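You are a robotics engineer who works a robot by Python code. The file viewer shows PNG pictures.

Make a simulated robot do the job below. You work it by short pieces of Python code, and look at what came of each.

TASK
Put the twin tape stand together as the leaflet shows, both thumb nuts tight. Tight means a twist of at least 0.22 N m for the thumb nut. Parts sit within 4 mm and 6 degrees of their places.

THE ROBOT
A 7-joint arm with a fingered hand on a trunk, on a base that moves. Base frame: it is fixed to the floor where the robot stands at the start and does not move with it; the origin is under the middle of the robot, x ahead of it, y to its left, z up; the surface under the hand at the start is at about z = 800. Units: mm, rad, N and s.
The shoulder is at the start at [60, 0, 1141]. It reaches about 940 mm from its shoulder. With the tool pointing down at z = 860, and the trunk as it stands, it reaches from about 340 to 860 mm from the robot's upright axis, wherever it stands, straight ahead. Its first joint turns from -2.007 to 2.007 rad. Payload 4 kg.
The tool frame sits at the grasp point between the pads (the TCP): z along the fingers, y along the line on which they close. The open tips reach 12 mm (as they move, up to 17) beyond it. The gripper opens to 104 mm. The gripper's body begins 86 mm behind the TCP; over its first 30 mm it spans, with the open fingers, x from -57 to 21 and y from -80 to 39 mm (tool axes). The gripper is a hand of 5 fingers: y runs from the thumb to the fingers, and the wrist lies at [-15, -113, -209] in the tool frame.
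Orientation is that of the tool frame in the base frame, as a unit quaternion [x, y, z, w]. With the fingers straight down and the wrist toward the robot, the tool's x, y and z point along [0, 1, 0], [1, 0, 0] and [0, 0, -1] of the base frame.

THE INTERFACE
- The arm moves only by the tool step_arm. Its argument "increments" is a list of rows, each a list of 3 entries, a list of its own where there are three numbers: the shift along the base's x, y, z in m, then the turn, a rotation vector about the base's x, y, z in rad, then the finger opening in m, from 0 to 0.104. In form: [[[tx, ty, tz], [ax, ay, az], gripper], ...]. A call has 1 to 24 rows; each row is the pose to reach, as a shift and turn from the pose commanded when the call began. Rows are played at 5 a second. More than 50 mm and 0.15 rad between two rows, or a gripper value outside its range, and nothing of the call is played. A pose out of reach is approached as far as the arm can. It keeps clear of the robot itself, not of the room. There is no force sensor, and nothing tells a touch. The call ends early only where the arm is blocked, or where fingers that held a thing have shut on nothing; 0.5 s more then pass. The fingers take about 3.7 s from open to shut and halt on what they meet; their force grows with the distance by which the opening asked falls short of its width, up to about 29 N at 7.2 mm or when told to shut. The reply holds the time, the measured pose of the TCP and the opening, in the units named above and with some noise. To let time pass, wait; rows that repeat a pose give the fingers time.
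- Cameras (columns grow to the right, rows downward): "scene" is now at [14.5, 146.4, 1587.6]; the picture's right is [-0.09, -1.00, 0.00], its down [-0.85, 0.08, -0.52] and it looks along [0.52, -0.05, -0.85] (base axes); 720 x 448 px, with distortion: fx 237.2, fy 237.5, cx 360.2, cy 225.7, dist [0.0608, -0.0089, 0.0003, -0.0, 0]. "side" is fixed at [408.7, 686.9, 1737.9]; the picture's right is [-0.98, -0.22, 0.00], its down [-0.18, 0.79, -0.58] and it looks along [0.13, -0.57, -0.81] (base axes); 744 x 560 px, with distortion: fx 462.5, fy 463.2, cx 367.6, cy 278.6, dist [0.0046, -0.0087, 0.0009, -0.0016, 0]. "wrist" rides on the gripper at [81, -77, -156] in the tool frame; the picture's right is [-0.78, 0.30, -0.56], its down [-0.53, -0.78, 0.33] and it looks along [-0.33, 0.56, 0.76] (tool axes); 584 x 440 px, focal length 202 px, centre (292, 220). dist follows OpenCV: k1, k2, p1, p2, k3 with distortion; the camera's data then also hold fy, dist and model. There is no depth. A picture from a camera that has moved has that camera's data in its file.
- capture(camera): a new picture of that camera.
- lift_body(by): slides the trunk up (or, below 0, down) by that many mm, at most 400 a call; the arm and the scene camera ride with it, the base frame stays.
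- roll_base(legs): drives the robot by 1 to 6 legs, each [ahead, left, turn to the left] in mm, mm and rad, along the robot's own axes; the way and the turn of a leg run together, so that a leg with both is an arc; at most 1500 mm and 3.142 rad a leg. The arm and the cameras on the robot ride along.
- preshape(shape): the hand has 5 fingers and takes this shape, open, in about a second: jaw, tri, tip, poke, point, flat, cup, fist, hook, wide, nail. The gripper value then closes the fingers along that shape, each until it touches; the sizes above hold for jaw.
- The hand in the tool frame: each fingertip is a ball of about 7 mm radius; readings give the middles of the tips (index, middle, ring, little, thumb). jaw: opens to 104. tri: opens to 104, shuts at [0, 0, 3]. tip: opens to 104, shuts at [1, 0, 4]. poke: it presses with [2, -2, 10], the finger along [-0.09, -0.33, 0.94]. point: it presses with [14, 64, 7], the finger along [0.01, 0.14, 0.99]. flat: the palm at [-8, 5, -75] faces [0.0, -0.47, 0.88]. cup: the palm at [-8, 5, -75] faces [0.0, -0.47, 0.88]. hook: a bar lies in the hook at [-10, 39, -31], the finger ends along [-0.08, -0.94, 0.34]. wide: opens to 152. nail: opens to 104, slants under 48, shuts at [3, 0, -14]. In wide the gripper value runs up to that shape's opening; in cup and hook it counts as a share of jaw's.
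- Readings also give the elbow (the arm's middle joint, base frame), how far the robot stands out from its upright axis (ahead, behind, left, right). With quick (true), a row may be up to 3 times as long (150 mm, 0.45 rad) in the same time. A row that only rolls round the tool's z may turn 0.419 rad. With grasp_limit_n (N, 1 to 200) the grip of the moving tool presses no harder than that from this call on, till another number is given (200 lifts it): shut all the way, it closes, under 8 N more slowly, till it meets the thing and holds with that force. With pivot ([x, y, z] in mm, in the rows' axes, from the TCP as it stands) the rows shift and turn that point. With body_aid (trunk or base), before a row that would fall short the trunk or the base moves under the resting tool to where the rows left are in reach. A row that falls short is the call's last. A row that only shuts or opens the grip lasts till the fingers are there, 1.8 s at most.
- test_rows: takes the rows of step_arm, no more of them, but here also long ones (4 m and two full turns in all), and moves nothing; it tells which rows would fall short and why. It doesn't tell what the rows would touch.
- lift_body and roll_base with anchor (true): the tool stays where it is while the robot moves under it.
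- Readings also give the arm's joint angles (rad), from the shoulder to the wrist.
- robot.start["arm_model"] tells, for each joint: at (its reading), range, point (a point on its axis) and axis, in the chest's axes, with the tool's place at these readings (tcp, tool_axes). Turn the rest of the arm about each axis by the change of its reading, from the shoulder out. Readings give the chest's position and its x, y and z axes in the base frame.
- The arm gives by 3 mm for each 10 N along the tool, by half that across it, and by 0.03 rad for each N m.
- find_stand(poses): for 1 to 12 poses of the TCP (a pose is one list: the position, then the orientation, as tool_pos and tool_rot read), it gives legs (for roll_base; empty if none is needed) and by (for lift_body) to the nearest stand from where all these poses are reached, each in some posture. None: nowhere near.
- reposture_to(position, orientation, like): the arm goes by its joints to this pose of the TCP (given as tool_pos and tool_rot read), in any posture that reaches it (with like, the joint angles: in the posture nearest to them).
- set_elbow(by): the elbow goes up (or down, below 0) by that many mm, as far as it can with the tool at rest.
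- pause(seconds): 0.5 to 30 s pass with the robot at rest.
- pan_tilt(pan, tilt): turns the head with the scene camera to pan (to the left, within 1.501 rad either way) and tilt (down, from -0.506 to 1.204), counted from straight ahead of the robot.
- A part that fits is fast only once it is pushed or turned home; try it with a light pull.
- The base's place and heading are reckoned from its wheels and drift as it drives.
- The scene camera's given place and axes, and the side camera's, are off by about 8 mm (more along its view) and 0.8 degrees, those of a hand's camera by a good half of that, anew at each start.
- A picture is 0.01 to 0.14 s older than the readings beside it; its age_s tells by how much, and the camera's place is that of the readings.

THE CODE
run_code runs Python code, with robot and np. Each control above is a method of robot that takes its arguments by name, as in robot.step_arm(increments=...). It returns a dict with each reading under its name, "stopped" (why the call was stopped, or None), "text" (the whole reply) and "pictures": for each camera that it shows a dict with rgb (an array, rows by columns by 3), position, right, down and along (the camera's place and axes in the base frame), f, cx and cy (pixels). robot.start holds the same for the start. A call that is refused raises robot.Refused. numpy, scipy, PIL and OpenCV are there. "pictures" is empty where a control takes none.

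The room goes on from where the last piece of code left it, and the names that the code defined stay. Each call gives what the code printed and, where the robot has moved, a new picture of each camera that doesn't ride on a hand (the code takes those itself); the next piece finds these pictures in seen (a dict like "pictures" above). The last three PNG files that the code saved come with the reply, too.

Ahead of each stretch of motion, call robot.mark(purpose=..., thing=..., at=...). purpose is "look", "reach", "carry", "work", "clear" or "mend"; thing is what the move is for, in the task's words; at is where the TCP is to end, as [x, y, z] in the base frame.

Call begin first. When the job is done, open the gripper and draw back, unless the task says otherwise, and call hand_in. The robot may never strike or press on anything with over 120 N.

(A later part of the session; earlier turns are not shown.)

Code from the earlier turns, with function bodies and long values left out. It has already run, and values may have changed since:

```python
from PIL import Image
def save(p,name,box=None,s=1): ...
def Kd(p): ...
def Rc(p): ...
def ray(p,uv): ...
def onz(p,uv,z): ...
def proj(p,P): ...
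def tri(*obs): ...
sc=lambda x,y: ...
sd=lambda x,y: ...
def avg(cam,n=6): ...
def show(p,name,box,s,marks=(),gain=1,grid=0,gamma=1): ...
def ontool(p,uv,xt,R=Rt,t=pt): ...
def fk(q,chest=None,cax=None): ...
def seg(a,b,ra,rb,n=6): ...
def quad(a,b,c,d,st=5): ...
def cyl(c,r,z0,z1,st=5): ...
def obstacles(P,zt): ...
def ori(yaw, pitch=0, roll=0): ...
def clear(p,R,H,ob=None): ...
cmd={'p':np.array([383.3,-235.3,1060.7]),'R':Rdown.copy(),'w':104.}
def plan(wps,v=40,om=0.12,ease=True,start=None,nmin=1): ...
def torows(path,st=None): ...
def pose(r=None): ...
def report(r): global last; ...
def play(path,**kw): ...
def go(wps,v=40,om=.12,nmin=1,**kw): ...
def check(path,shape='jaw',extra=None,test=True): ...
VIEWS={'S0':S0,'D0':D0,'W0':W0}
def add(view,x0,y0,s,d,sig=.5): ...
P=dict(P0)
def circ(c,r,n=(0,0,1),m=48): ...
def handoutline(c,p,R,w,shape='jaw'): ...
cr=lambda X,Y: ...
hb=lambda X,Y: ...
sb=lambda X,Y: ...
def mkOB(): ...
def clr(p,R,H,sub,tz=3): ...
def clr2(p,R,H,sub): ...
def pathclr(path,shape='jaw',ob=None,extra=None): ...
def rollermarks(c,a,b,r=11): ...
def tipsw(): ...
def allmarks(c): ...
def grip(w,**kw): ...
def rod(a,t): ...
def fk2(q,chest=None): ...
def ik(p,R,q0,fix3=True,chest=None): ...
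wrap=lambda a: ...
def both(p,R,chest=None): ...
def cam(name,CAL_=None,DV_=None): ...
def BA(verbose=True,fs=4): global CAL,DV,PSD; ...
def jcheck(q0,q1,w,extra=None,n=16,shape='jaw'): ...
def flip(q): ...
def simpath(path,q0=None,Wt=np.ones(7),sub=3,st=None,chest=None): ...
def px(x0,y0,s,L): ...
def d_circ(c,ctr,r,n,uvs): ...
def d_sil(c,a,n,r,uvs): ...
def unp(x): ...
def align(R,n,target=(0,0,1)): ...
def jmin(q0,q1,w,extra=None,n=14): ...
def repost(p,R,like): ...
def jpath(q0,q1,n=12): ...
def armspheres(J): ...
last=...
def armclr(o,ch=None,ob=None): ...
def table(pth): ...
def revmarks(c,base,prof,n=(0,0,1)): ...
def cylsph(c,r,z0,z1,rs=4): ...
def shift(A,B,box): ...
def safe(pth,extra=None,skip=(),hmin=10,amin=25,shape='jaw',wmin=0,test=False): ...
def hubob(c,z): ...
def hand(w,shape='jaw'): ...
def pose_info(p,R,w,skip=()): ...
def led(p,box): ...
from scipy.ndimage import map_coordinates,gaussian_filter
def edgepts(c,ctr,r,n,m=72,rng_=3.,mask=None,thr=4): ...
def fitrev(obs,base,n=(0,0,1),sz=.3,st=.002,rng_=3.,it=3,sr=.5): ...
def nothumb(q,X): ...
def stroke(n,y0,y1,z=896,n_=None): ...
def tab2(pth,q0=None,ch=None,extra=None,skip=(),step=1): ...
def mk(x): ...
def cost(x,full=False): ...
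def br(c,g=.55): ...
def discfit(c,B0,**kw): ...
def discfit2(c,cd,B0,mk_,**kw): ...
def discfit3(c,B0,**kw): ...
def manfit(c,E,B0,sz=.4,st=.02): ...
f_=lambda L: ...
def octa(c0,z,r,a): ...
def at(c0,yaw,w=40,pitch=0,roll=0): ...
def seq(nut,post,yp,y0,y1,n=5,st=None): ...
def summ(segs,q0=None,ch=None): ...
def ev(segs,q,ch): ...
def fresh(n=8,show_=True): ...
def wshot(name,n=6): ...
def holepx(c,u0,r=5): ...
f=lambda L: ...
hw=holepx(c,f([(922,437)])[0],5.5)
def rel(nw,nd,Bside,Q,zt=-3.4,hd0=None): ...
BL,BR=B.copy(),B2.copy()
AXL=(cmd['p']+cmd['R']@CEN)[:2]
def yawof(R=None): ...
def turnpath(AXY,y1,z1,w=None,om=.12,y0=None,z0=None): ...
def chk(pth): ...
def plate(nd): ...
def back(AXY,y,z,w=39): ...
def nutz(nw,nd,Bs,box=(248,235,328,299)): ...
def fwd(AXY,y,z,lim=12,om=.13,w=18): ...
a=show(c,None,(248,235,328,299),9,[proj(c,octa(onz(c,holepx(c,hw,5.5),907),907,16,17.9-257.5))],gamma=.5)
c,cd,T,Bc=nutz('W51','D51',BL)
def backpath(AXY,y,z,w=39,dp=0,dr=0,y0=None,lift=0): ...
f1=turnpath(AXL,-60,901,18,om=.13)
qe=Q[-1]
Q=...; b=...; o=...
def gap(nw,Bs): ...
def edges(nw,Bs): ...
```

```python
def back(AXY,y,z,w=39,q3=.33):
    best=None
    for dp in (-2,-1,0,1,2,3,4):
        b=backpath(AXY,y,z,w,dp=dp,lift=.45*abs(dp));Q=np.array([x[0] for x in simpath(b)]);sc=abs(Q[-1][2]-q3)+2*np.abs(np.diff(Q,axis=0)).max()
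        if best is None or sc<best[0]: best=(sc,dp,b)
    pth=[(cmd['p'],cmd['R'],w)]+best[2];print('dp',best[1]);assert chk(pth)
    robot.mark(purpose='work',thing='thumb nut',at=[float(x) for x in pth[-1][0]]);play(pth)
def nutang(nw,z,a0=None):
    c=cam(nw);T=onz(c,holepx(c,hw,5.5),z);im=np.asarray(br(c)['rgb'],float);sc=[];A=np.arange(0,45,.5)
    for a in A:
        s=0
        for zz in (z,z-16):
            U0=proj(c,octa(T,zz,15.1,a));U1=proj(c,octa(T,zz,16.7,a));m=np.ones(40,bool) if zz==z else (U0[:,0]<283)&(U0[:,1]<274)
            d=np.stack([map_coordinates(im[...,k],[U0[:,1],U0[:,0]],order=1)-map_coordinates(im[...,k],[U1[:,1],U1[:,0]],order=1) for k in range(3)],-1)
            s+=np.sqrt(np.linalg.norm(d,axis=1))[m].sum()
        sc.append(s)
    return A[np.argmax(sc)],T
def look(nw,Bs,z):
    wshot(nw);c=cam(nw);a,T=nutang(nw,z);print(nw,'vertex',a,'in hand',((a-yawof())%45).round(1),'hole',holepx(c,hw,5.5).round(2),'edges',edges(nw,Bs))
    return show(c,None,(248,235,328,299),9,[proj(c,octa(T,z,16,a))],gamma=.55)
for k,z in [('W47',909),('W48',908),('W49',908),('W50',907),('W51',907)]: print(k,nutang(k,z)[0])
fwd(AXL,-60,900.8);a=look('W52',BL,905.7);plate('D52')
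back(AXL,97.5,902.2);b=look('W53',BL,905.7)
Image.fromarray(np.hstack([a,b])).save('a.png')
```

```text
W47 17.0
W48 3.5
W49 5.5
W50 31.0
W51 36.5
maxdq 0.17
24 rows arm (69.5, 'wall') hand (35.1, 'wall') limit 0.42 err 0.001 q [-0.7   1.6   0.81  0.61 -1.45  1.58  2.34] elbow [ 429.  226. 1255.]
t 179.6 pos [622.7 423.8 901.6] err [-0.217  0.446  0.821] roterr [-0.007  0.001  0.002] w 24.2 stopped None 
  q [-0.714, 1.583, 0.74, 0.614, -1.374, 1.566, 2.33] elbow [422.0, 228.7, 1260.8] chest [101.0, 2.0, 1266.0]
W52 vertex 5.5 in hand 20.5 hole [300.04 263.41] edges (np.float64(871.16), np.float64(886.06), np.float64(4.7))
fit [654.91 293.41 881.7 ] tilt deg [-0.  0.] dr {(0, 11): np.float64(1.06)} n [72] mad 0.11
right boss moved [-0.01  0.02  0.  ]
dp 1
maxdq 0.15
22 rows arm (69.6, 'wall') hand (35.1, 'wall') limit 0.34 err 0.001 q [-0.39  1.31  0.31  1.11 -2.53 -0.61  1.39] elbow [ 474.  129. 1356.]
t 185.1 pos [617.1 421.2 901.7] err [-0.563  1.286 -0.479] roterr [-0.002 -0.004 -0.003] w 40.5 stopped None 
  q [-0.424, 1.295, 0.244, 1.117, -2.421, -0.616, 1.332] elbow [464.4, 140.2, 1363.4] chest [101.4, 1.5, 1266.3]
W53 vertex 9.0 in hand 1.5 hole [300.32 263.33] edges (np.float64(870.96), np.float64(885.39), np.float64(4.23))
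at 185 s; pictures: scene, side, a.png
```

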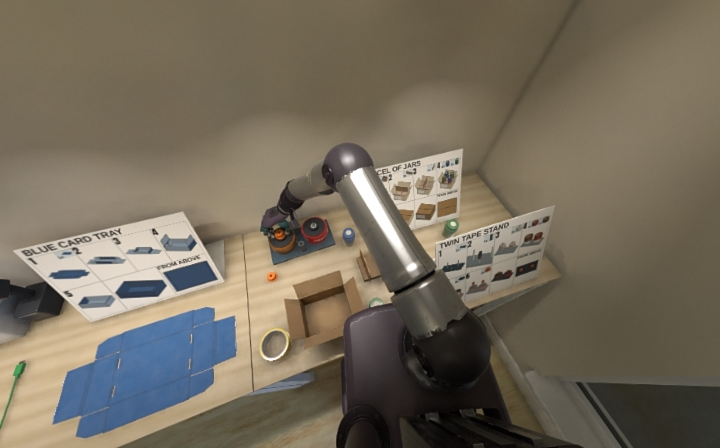

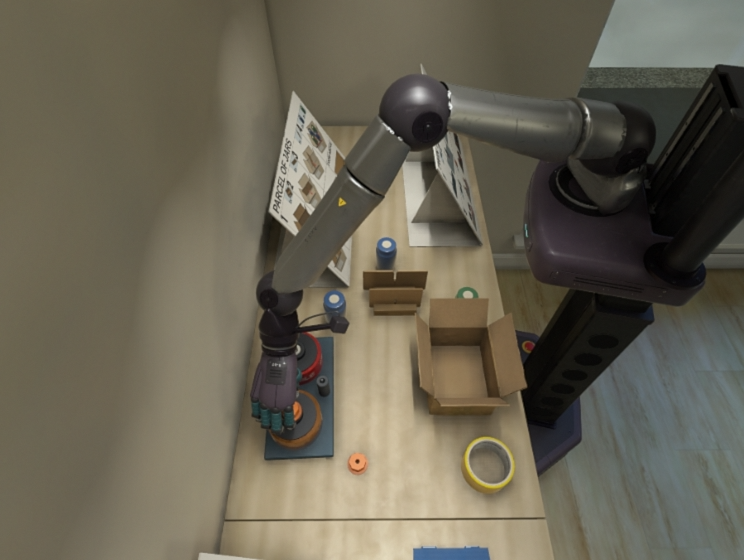

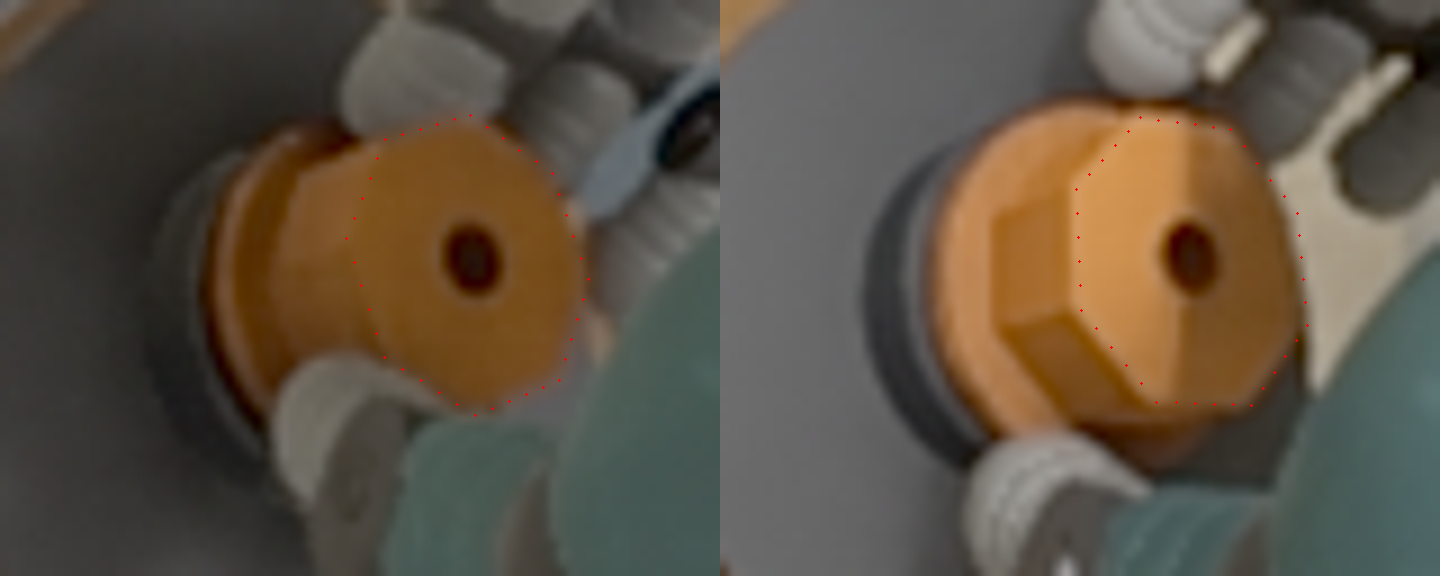

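```python
import io,contextlib
def holez(nw,Bs):
    c=cam(nw);hw_=holepx(c,hw,5.5)
    with contextlib.redirect_stdout(io.StringIO()):
        Bc,_=fitrev([(br(c),[(-10.2,20.5)],lambda q,X:q[0]<271 and q[1]>258)],Bs+[.5,.7,0],sz=.05,sr=.05,rng_=2.5)
    d=c['position'][:2]-Bc[:2];d/=np.linalg.norm(d);zs=np.arange(896,924,.02);e=np.array([(onz(c,hw_,z)[:2]-Bc[:2]) for z in (896,924)]);r=e@d
    z=896+28*r[0]/(r[0]-r[1]);E=onz(c,hw_,z)[:2]-Bc[:2];return round(z,2),round(d[0]*E[1]-d[1]*E[0],2)
for k in ['W45','W46','W47','W48','W49','W50','W51','W52','W53']: print(k,round(yawof(VIEWS[k]['cmd']['R'])),holez(k,BL),edges(k,BL))
Image.fromarray(np.hstack([show(cam(k),None,(258,240,318,295),8,[],gamma=.55) for k in ['W49','W51','W53']])).save('a.png')
```

```text
W45 40 (np.float64(916.09), np.float64(0.9)) (np.float64(870.84), np.float64(894.79), np.float64(13.75))
W46 40 (np.float64(911.83), np.float64(0.56)) (np.float64(870.89), np.float64(890.37), np.float64(9.28))
W47 40 (np.float64(909.03), np.float64(0.62)) (np.float64(870.83), np.float64(888.54), np.float64(7.52))
W48 -60 (np.float64(908.91), np.float64(-0.35)) (np.float64(871.35), np.float64(887.87), np.float64(6.32))
W49 98 (np.float64(908.09), np.float64(1.19)) (np.float64(871.0), np.float64(886.87), np.float64(5.68))
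W50 -60 (np.float64(908.42), np.float64(-0.38)) (np.float64(871.37), np.float64(887.42), np.float64(5.85))
W51 98 (np.float64(907.35), np.float64(1.28)) (np.float64(871.01), np.float64(885.71), np.float64(4.51))
W52 -60 (np.float64(907.59), np.float64(-0.32)) (np.float64(871.16), np.float64(886.06), np.float64(4.7))
W53 98 (np.float64(906.96), np.float64(1.15)) (np.float64(870.96), np.float64(885.39), np.float64(4.23))
at 185 s; pictures: a.png
```

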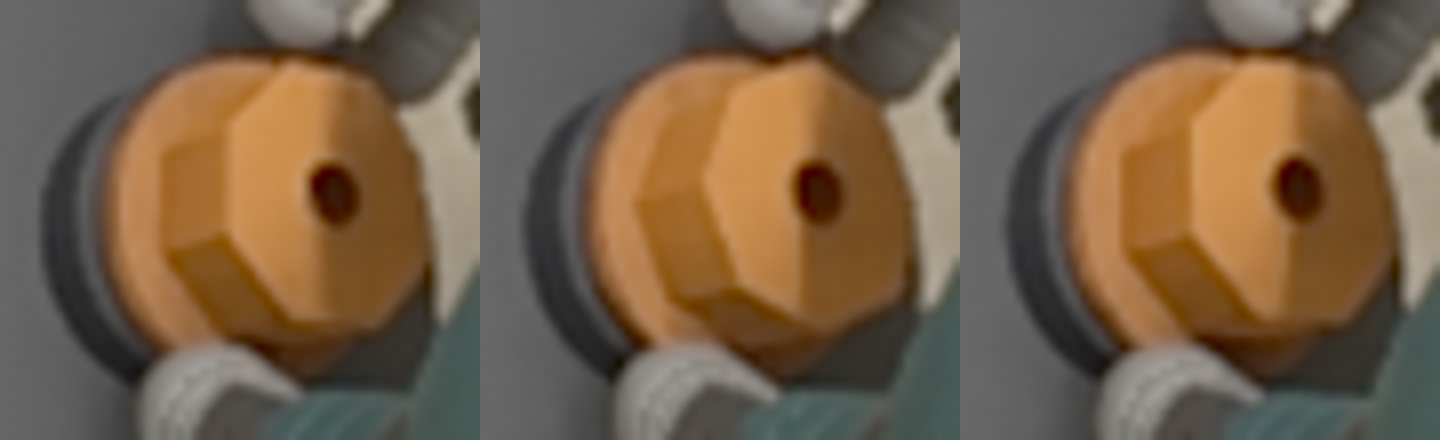

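```python
K=[54]
def cycle(AXY,Bs,ztop,y0=97.5,y1=-60,lim=8,q3=.36,ref=None):
    # ztop: nut top before the stroke
    k=K[0];K[0]+=2
    fwd(AXY,y1,ztop-.6-5.3,lim=lim);a=look('W%d'%k,Bs,ztop-.6);print('  z',holez('W%d'%k,Bs))
    VIEWS['D%d'%k]=avg('side',6);cd=cam('D%d'%k)
    with contextlib.redirect_stdout(io.StringIO()): m=ref(cd)
    print('  plate moved',m.round(2));assert np.abs(m).max()<1
    back(AXY,y0,ztop-.6-4.6,q3=q3);b=look('W%d'%(k+1),Bs,ztop-.6);z=holez('W%d'%(k+1),Bs);print('  z',z)
    return np.vstack([a,b]),z[0]
refR=lambda cd:fitrev([(br(cd),[(0,11)],None)],BR,rng_=3)[0]-BR
ims=[];zt=907.0
for i in range(2):
    im,z=cycle(AXL,BL,zt,ref=refR);ims.append(im);zt-=.6
    if z>zt+.45: break
Image.fromarray(np.hstack(ims)).save('a.png')
```

```text
maxdq 0.15
24 rows arm (69.6, 'wall') hand (35.1, 'wall') limit 0.44 err 0.001 q [-0.71  1.59  0.76  0.62 -1.39  1.57  2.34] elbow [ 426.  229. 1259.]
t 191.2 pos [622.8 423.  901.1] err [-0.117 -0.354  0.021] roterr [-0.004  0.006  0.003] w 21.4 stopped None 
  q [-0.723, 1.569, 0.693, 0.623, -1.323, 1.548, 2.327] elbow [418.9, 230.4, 1269.8] chest [100.8, 2.3, 1265.7]
W54 vertex 37.5 in hand 7.5 hole [299.63 263.38] edges (np.float64(871.27), np.float64(885.64), np.float64(4.18))
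  z (np.float64(906.97), np.float64(-0.44))
  plate moved [-0.02  0.01  0.  ]
dp 1
maxdq 0.14
22 rows arm (69.6, 'wall') hand (35.1, 'wall') limit 0.27 err 0.001 q [-0.36  1.32  0.35  1.11 -2.59 -0.59  1.42] elbow [ 477.  123. 1354.]
t 196.9 pos [618.1 420.9 901.7] err [ 0.437  0.986 -0.079] roterr [-0.004 -0.002 -0.005] w 38.7 stopped None 
  q [-0.41, 1.3, 0.271, 1.112, -2.464, -0.613, 1.361] elbow [466.2, 131.9, 1359.7] chest [101.1, 2.9, 1265.7]
W55 vertex 7.5 in hand 0.0 hole [300.12 264.09] edges (np.float64(870.93), np.float64(885.65), np.float64(4.51))
  z (np.float64(907.52), np.float64(1.78))
at 197 s; pictures: scene, side, a.png
```

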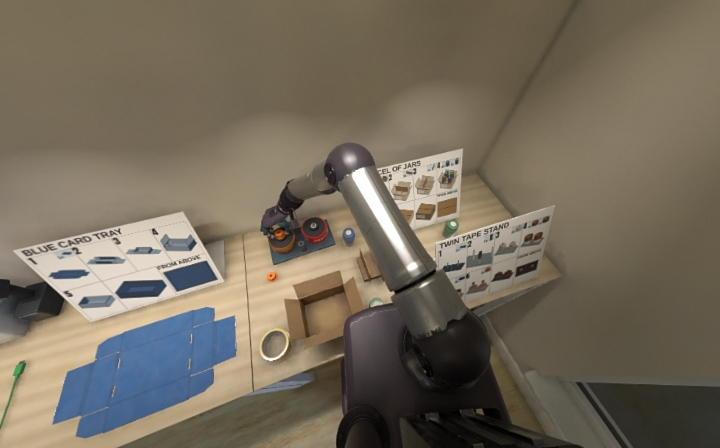

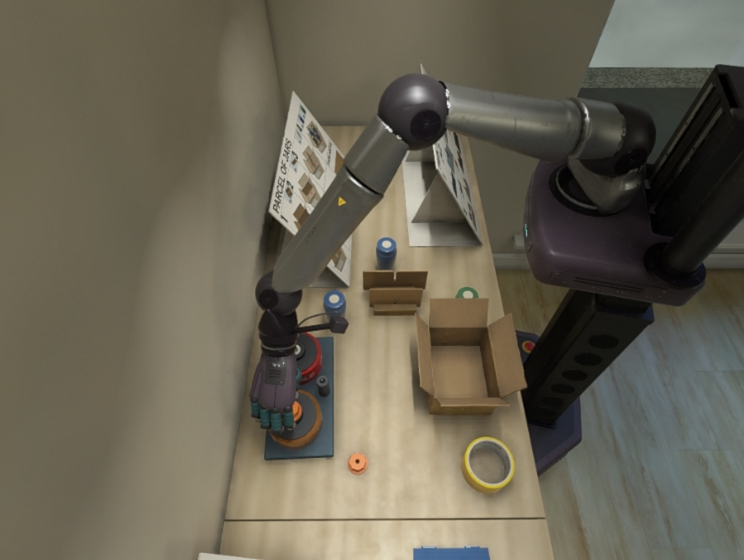

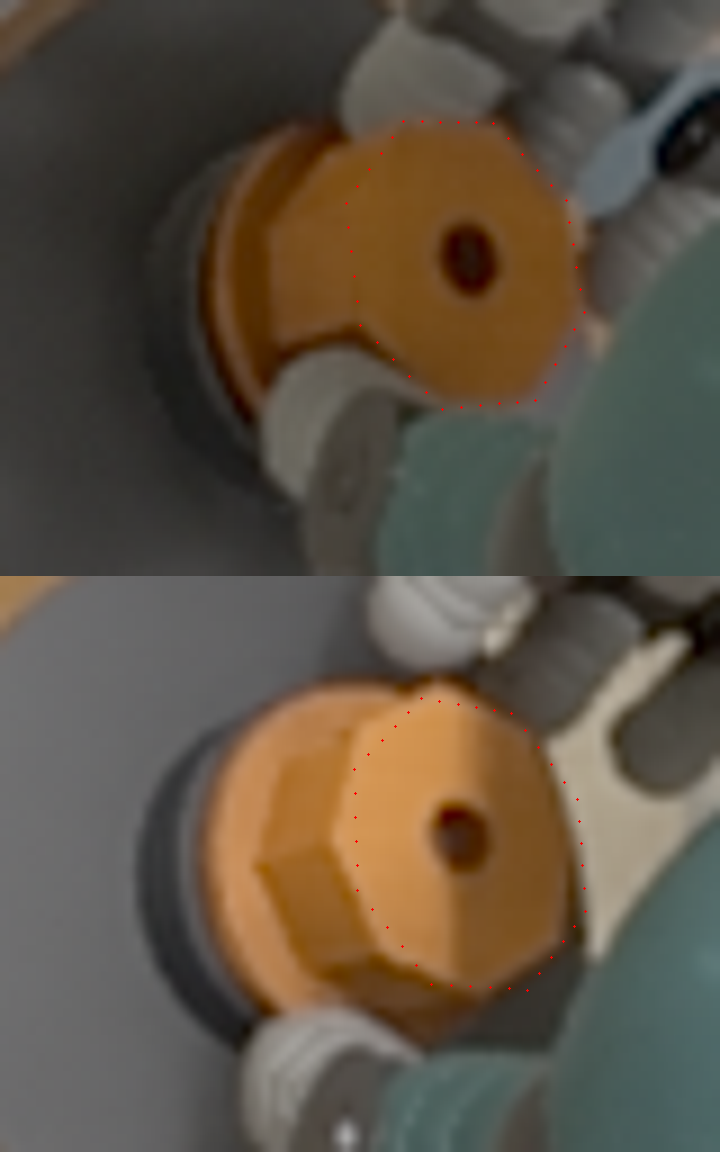

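```python
def gray(c):
    q=dict(c);L=255*((np.asarray(c['rgb'],float)@[.3,.59,.11])/255)**.55;q['rgb']=np.repeat(L[...,None],3,2);return q
from scipy.ndimage import gaussian_filter
from scipy.optimize import minimize
def nutfit(nw,Bs,z0):
    c=cam(nw);g=gray(c)
    with contextlib.redirect_stdout(io.StringIO()):
        Bc,_=fitrev([(br(c),[(-10.2,20.5)],lambda q,X:q[0]<271 and q[1]>258)],Bs+[.5,.7,0],sz=.05,sr=.05,rng_=2.5)
        T=onz(c,holepx(c,hw,5.5),z0);T,_=fitrev([(g,[(0,3.6)],None)],T,sz=.01,sr=.3,rng_=2)
    L=g['rgb'][...,0];A=np.arange(0,45,.5);sc=[]
    for a in A:
        s=0
        for zz in (z0,z0-16):
            U0=proj(c,octa(T,zz,15.1,a));U1=proj(c,octa(T,zz,16.7,a));m=np.ones(40,bool) if zz==z0 else (U0[:,0]<283)&(U0[:,1]<274)
            s+=np.sqrt(np.abs(map_coordinates(L,U0.T[::-1],order=1)-map_coordinates(L,U1.T[::-1],order=1)))[m].mean()*(1 if zz==z0 else .5)
        sc.append(s)
    u=proj(c,T)[0];d=c['position'][:2]-Bc[:2];d/=np.linalg.norm(d);r=np.array([(onz(c,u,z)[:2]-Bc[:2]) for z in (896,924)])@d
    z=896+28*r[0]/(r[0]-r[1]);E=onz(c,u,z)[:2]-Bc[:2]
    return round(float(z),2),round(float(d[0]*E[1]-d[1]*E[0]),2),float(A[np.argmax(sc)]),T
for k in ['W47','W48','W50','W52','W54','W49','W51','W53','W55']: print(k,round(yawof(VIEWS[k]['cmd']['R'])),nutfit(k,BL,907.5)[:3])
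Image.fromarray(np.hstack([show(gray(cam(k)),None,(258,240,318,295),6,[]) for k in ['W49','W51','W53','W55']])).save('a.png')
```

```text
W47 40 (908.68, 0.52, 9.0)
W48 -60 (908.95, -0.41, 8.0)
W50 -60 (908.5, -0.47, 36.0)
W52 -60 (907.68, -0.37, 9.0)
W54 -60 (907.04, -0.5, 35.0)
W49 98 (907.53, 0.86, 9.5)
W51 98 (906.7, 0.95, 29.5)
W53 98 (906.27, 0.84, 8.5)
W55 98 (905.7, 0.92, 33.5)
at 197 s; pictures: a.png
```

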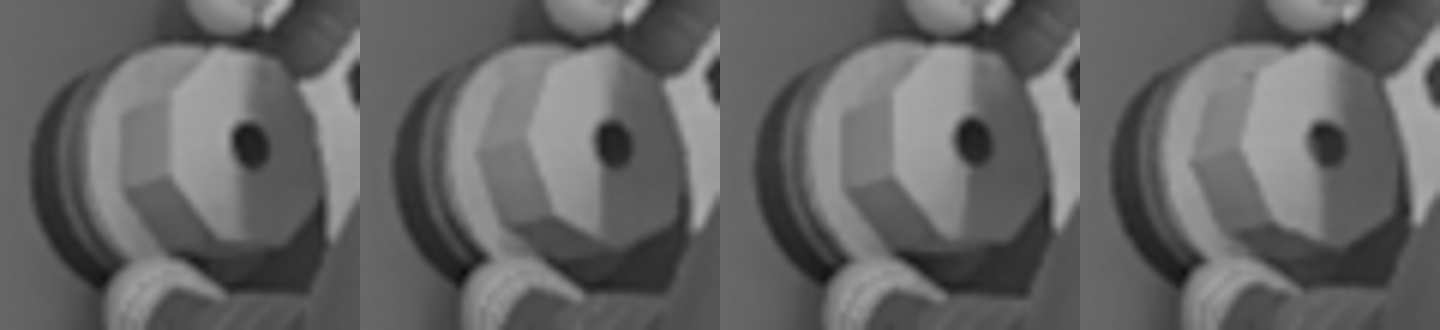

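```python
ZL=[]
def look(nw,Bs,z):
    wshot(nw);c=cam(nw);zz,e,a,T=nutfit(nw,Bs,z);print(nw,'top',zz,'side',e,'vertex',a,'in hand',((a-yawof())%45).round(1),'hole px',proj(c,T)[0].round(1),'w',last['width'])
    ZL.append((nw,yawof(),zz,a));return show(c,None,(252,238,322,296),7,[proj(c,octa(T,z,16,a))],gamma=.55),zz
def cycle(AXY,Bs,ztop,y0=97.5,y1=-60,lim=8,q3=.36,ref=None,zprev=None):
    k=K[0];K[0]+=2
    with contextlib.redirect_stdout(io.StringIO()) as f: fwd(AXY,y1,ztop-.6-5.3,lim=lim)
    print(' fwd',last['t'],(pose()[0]-cmd['p']).round(1),last['joint angles'])
    a,z1=look('W%d'%k,Bs,ztop-.6)
    VIEWS['D%d'%k]=avg('side',6);cd=cam('D%d'%k)
    with contextlib.redirect_stdout(io.StringIO()): m=ref(cd)
    print('  plate moved',m.round(2));assert np.abs(m).max()<1
    with contextlib.redirect_stdout(io.StringIO()) as f: back(AXY,y0,ztop-.6-4.6,q3=q3)
    print(' back',last['t'],(pose()[0]-cmd['p']).round(1),last['joint angles'])
    b,z=look('W%d'%(k+1),Bs,ztop-.6)
    return np.vstack([a,b]),(z+z1)/2
ims=[];zt=906.4
for i in range(3):
    im,z=cycle(AXL,BL,zt,ref=refR);ims.append(im);dz=zt-z;zt=z;print('== top',round(z,2),'sank',round(dz,2))
    if not .3<dz<1: break
Image.fromarray(np.hstack(ims)).save('a.png')
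```

```text
fwd 203.0 [-1.3  0.6  0.3] [-0.728, 1.573, 0.675, 0.613, -1.304, 1.539, 2.32]
W56 top 906.88 side -0.33 vertex 18.5 in hand 33.5 hole px [299.7 262.9] w 24.8
  plate moved [-0.01  0.    0.  ]
 back 208.5 [-0.6  1.4  0.6] [-0.414, 1.302, 0.267, 1.11, -2.463, -0.616, 1.354]
W57 top 905.27 side 0.82 vertex 16.5 in hand 9.0 hole px [299.2 263.4] w 39.5
== top 906.08 sank 0.32
 fwd 214.7 [-1.6  1.6  0.8] [-0.726, 1.576, 0.693, 0.609, -1.323, 1.55, 2.316]
W58 top 906.23 side -0.25 vertex 39.0 in hand 9.0 hole px [299.9 263.2] w 23.6
  plate moved [-0.02  0.    0.  ]
 back 220.4 [-1.6  0.2 -0.1] [-0.414, 1.297, 0.26, 1.122, -2.435, -0.606, 1.332]
W59 top 904.4 side 0.88 vertex 38.5 in hand 31.0 hole px [299.5 263.1] w 40.0
== top 905.32 sank 0.76
 fwd 226.4 [-0.2  0.3  1.4] [-0.724, 1.576, 0.693, 0.611, -1.319, 1.546, 2.327]
W60 top 905.56 side -0.27 vertex 31.0 in hand 1.0 hole px [300.4 263.4] w 25.1
  plate moved [-0.02  0.    0.  ]
 back 231.9 [-0.1 -0.2  1.1] [-0.41, 1.304, 0.272, 1.117, -2.461, -0.602, 1.347]
W61 top 904.08 side 0.95 vertex 30.5 in hand 23.0 hole px [300.  263.7] w 40.3
== top 904.82 sank 0.5
at 232 s; pictures: scene, side, a.png
```

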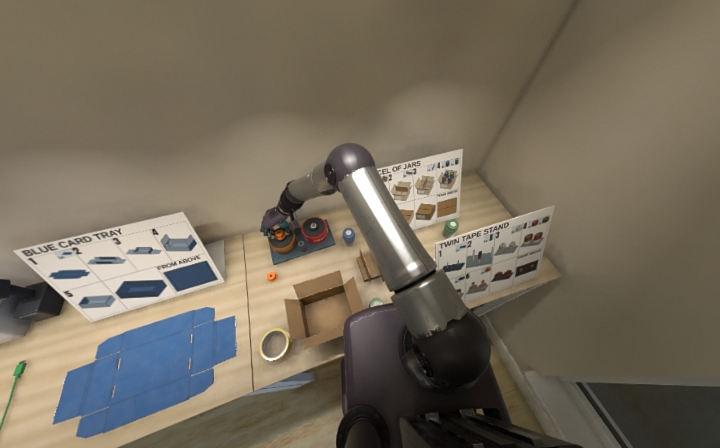

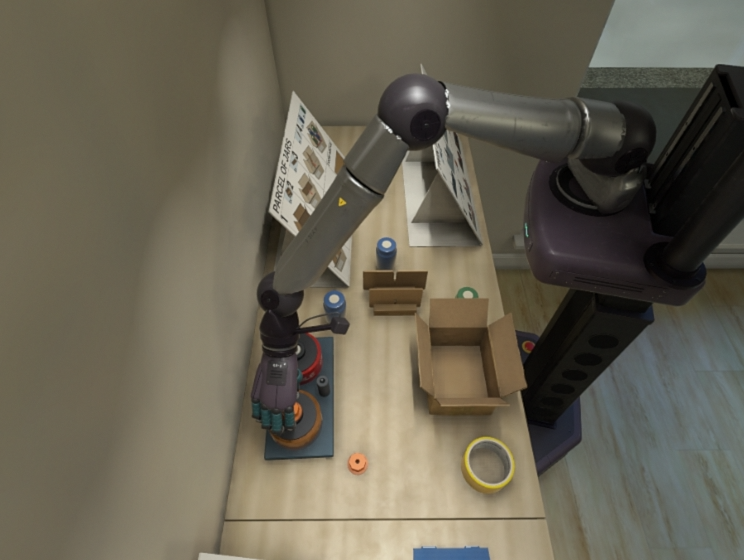

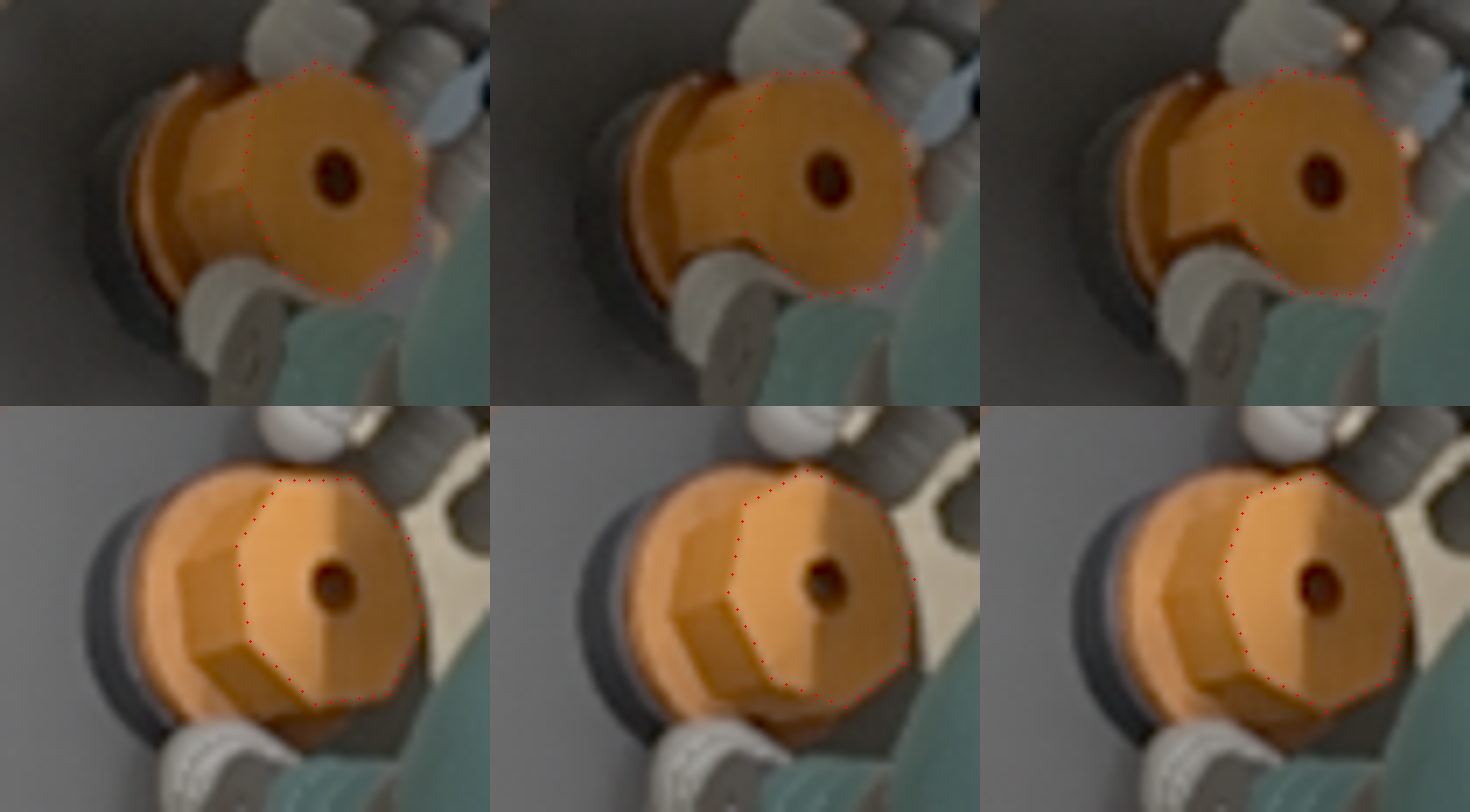

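```python
ims=[]
for i in range(3):
    im,z=cycle(AXL,BL,zt,ref=refR,lim=9);ims.append(im);dz=zt-z;zt=z;print('== top',round(z,2),'sank',round(dz,2))
    if not .28<dz<1: break
Image.fromarray(np.hstack(ims)).save('a.png')
```

```text
fwd 238.1 [-0.   1.2  1.4] [-0.717, 1.588, 0.731, 0.606, -1.36, 1.555, 2.323]
W62 top 904.99 side -0.58 vertex 12.0 in hand 27.0 hole px [300.4 263.4] w 24.9
  plate moved [-0.01  0.02  0.  ]
 back 243.8 [-2.  -0.8 -0.9] [-0.405, 1.304, 0.279, 1.115, -2.471, -0.606, 1.353]
W63 top 903.51 side 0.96 vertex 5.5 in hand 43.0 hole px [299.8 263.5] w 39.9
== top 904.25 sank 0.57
 fwd 250.1 [-1.  -0.8  1.2] [-0.719, 1.581, 0.71, 0.613, -1.337, 1.55, 2.33]
W64 top 904.79 side 0.11 vertex 28.5 in hand 43.5 hole px [299.6 263. ] w 23.3
  plate moved [-0.02  0.02  0.  ]
 back 255.6 [-0.7  0.8 -0.9] [-0.401, 1.309, 0.284, 1.117, -2.47, -0.597, 1.346]
W65 top 902.91 side 0.83 vertex 33.0 in hand 25.5 hole px [300.3 263.1] w 39.6
== top 903.85 sank 0.4
 fwd 261.7 [-1.2  0.6  0.2] [-0.724, 1.578, 0.693, 0.616, -1.325, 1.543, 2.321]
W66 top 904.33 side -0.24 vertex 14.0 in hand 29.0 hole px [300.  262.8] w 24.2
  plate moved [-0.    0.01  0.  ]
 back 267.3 [-2.1  0.7  0.2] [-0.428, 1.304, 0.237, 1.114, -2.403, -0.616, 1.316]
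W67 top 902.3 side 0.98 vertex 15.5 in hand 8.0 hole px [299.1 263.8] w 38.1
== top 903.32 sank 0.53
at 267 s; pictures: scene, side, a.png
```

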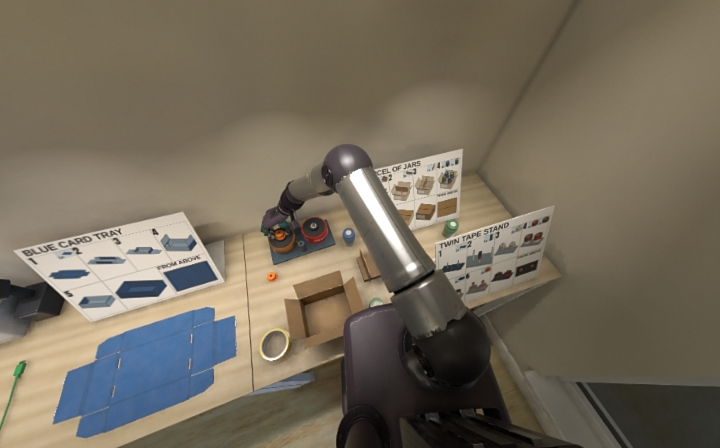

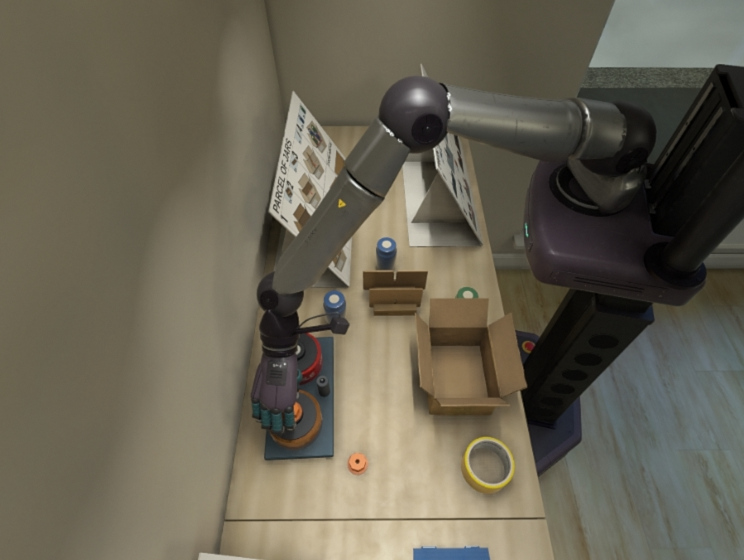

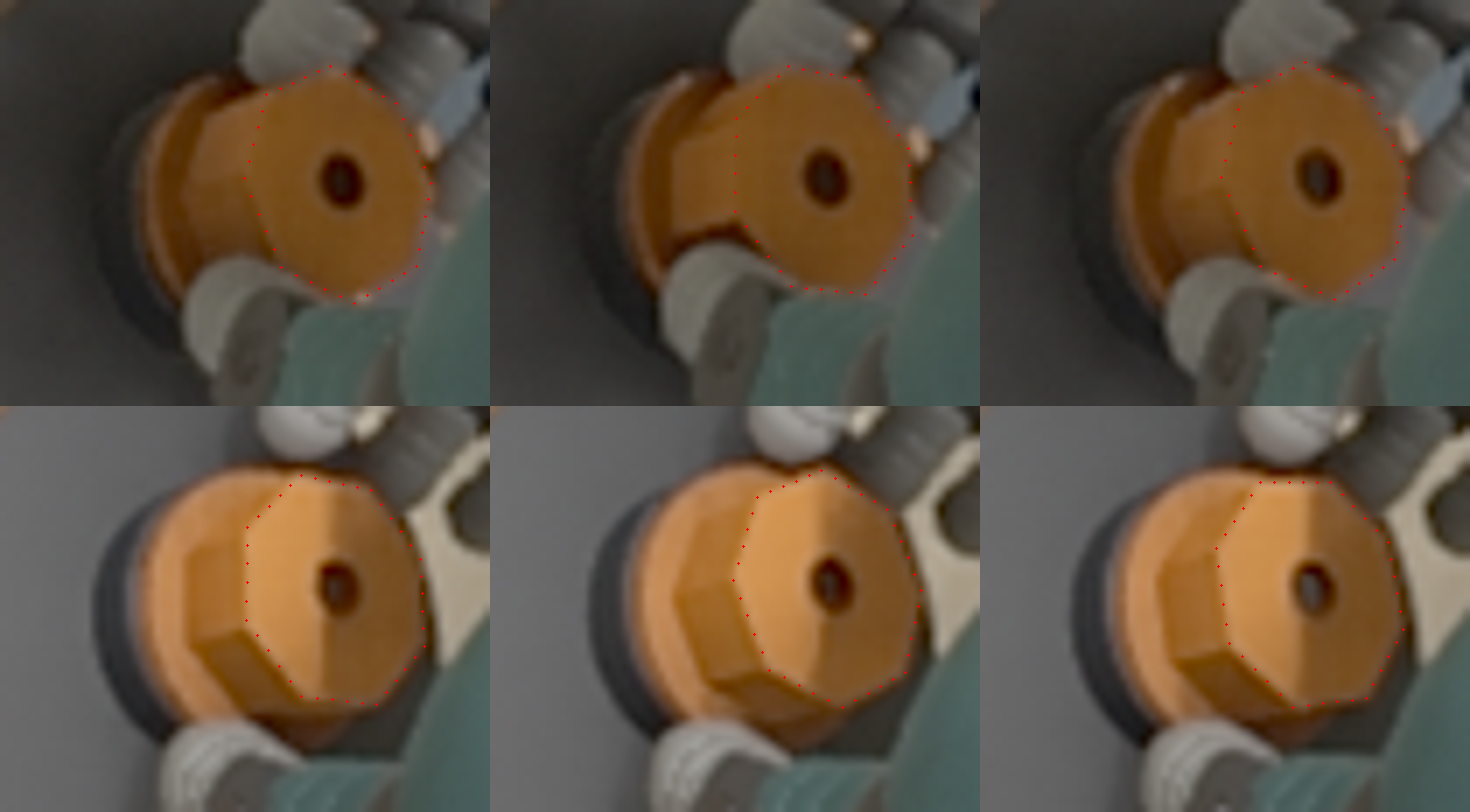

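```python
def quiet(f,*a,**k):
    with contextlib.redirect_stdout(io.StringIO()): return f(*a,**k)
def part(AXY,Bs,y,z,ztop,ref,lim=9,close=False,w=18,om=.13):
    k=K[0];K[0]+=1;h0=(ZL[-1][3]-ZL[-1][1])%45
    pth=([(cmd['p'],cmd['R'],w)] if close else [])+turnpath(AXY,y,z,w,om=om);assert quiet(chk,pth)
    robot.mark(purpose='work',thing='thumb nut',at=[float(x) for x in pth[-1][0]]);play(pth,grasp_limit_n=lim)
    im,zz=look('W%d'%k,Bs,ztop);VIEWS['D%d'%k]=avg('side',6);m=quiet(ref,cam('D%d'%k))
    slip=((ZL[-1][3]-ZL[-1][1])-h0+10)%45-10;print('  slip',round(slip,1),'plate',m.round(2),last['fingertips']);ims.append(im)
    return slip<9 and np.abs(m).max()<.7
ims=[]
ok=part(AXL,BL,30,897.9,903,refR,close=True) and part(AXL,BL,-60,897.4,902.7,refR)
Image.fromarray(np.hstack(ims)).save('a.png');print(ok)
```

```text
t 271.0 pos [613.6 428.4 899.5] err [-4.79   5.003  1.621] roterr [-0.002  0.002  0.004] w 21.7 stopped None 
  q [-0.36, 1.293, 0.628, 1.429, -2.086, 0.548, 1.772] elbow [473.1, 116.4, 1363.1] chest [98.7, 3.8, 1267.7]
code129:15: RuntimeWarning: Mean of empty slice.
  s+=np.sqrt(np.abs(map_coordinates(L,U0.T[::-1],order=1)-map_coordinates(L,U1.T[::-1],order=1)))[m].mean()*(1 if zz==z0 else .5)
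numpy/_core/_methods.py:144: RuntimeWarning: invalid value encountered in scalar divide
  ret = ret.dtype.type(ret / rcount)
W68 top 903.73 side 0.55 vertex 28.5 in hand 43.5 hole px [304.2 266.1] w 21.7
  slip -9.5 plate [0.01 0.01 0.  ] [[7.1, 14.4, 4.7], [-10.8, 20.9, 4.0], [-26.8, 12.3, 0.8], [-43.8, 13.6, -12.2], [2.2, -17.2, 1.7]]
t 274.5 pos [626.7 424.7 899.8] err [3.783 1.346 2.421] roterr [0.001 0.001 0.   ] w 18.4 stopped None 
  q [-0.712, 1.587, 0.742, 0.607, -1.375, 1.557, 2.327] elbow [421.0, 228.8, 1258.4] chest [101.1, 3.3, 1265.9]
W69 top 904.09 side -1.18 vertex 35.5 in hand 5.5 hole px [303.8 268.6] w 18.4
  slip 7.0 plate [-0.76 -0.26  0.  ] [[7.8, 8.9, 3.4], [-10.5, 19.1, 4.7], [-26.3, 11.0, -0.1], [-42.9, 10.7, -11.5], [-0.5, -19.5, 2.5]]
False
at 274 s; pictures: scene, side, a.png
```

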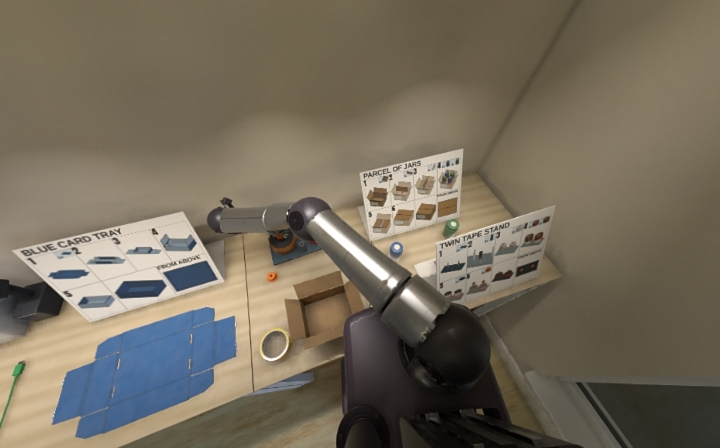

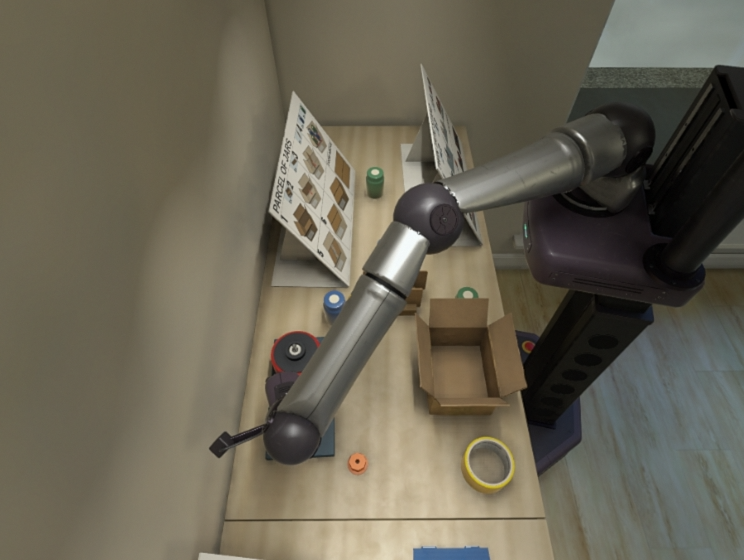

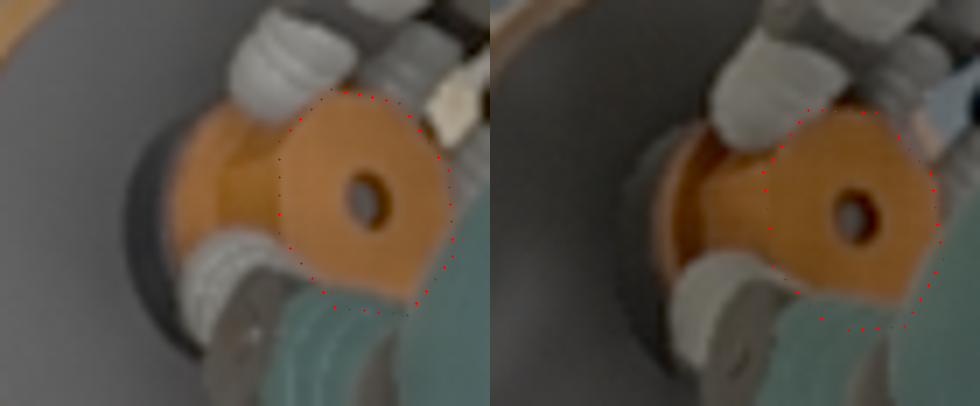

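```python
grip(42)
wshot('W70');c=cam('W70');VIEWS['D70']=avg('side',10);cd=cam('D70');K[0]=71
print(refR(cd))
PC=np.array([P[k] for k in('plateFL','plateFR','plateBR','plateBL')]);PE=np.vstack([PC[i]+(PC[(i+1)%4]-PC[i])*s for i in range(4) for s in np.arange(0,1,.05)])
Image.fromarray(np.hstack([show(cam(k),None,(250,320,380,470),5,[proj(cd,PE)],gamma=.7) for k in ('D66','D68','D70')])).save('a.png')
show(c,'b.png',(140,150,420,400),4,[proj(c,PE)]+revmarks(c,BL+[.7,.8,0],[(0,20.5),(-10.2,20.5),(21.3,3.7)]),gamma=.5)
```

```text
t 275.7 pos [622.4 424.1 897. ] err [-0.517  0.746 -0.379] roterr [-0.002  0.006  0.   ] w 43.2 stopped None 
  q [-0.714, 1.592, 0.74, 0.607, -1.37, 1.559, 2.327] elbow [421.4, 230.7, 1259.1] chest [100.1, 3.2, 1266.9]
  tips [[6.3, 29.2, 3.8], [-10.5, 28.4, 3.9], [-26.9, 28.0, -0.3], [-42.4, 31.1, -12.5], [-0.3, -29.1, 2.6]]
fit [654.18 293.14 881.7 ] tilt deg [-0.  0.] dr {(0, 11): np.float64(1.07)} n [72] mad 0.12
[-0.741 -0.254  0.002]
at 276 s; pictures: scene, side, a.png, b.png
```

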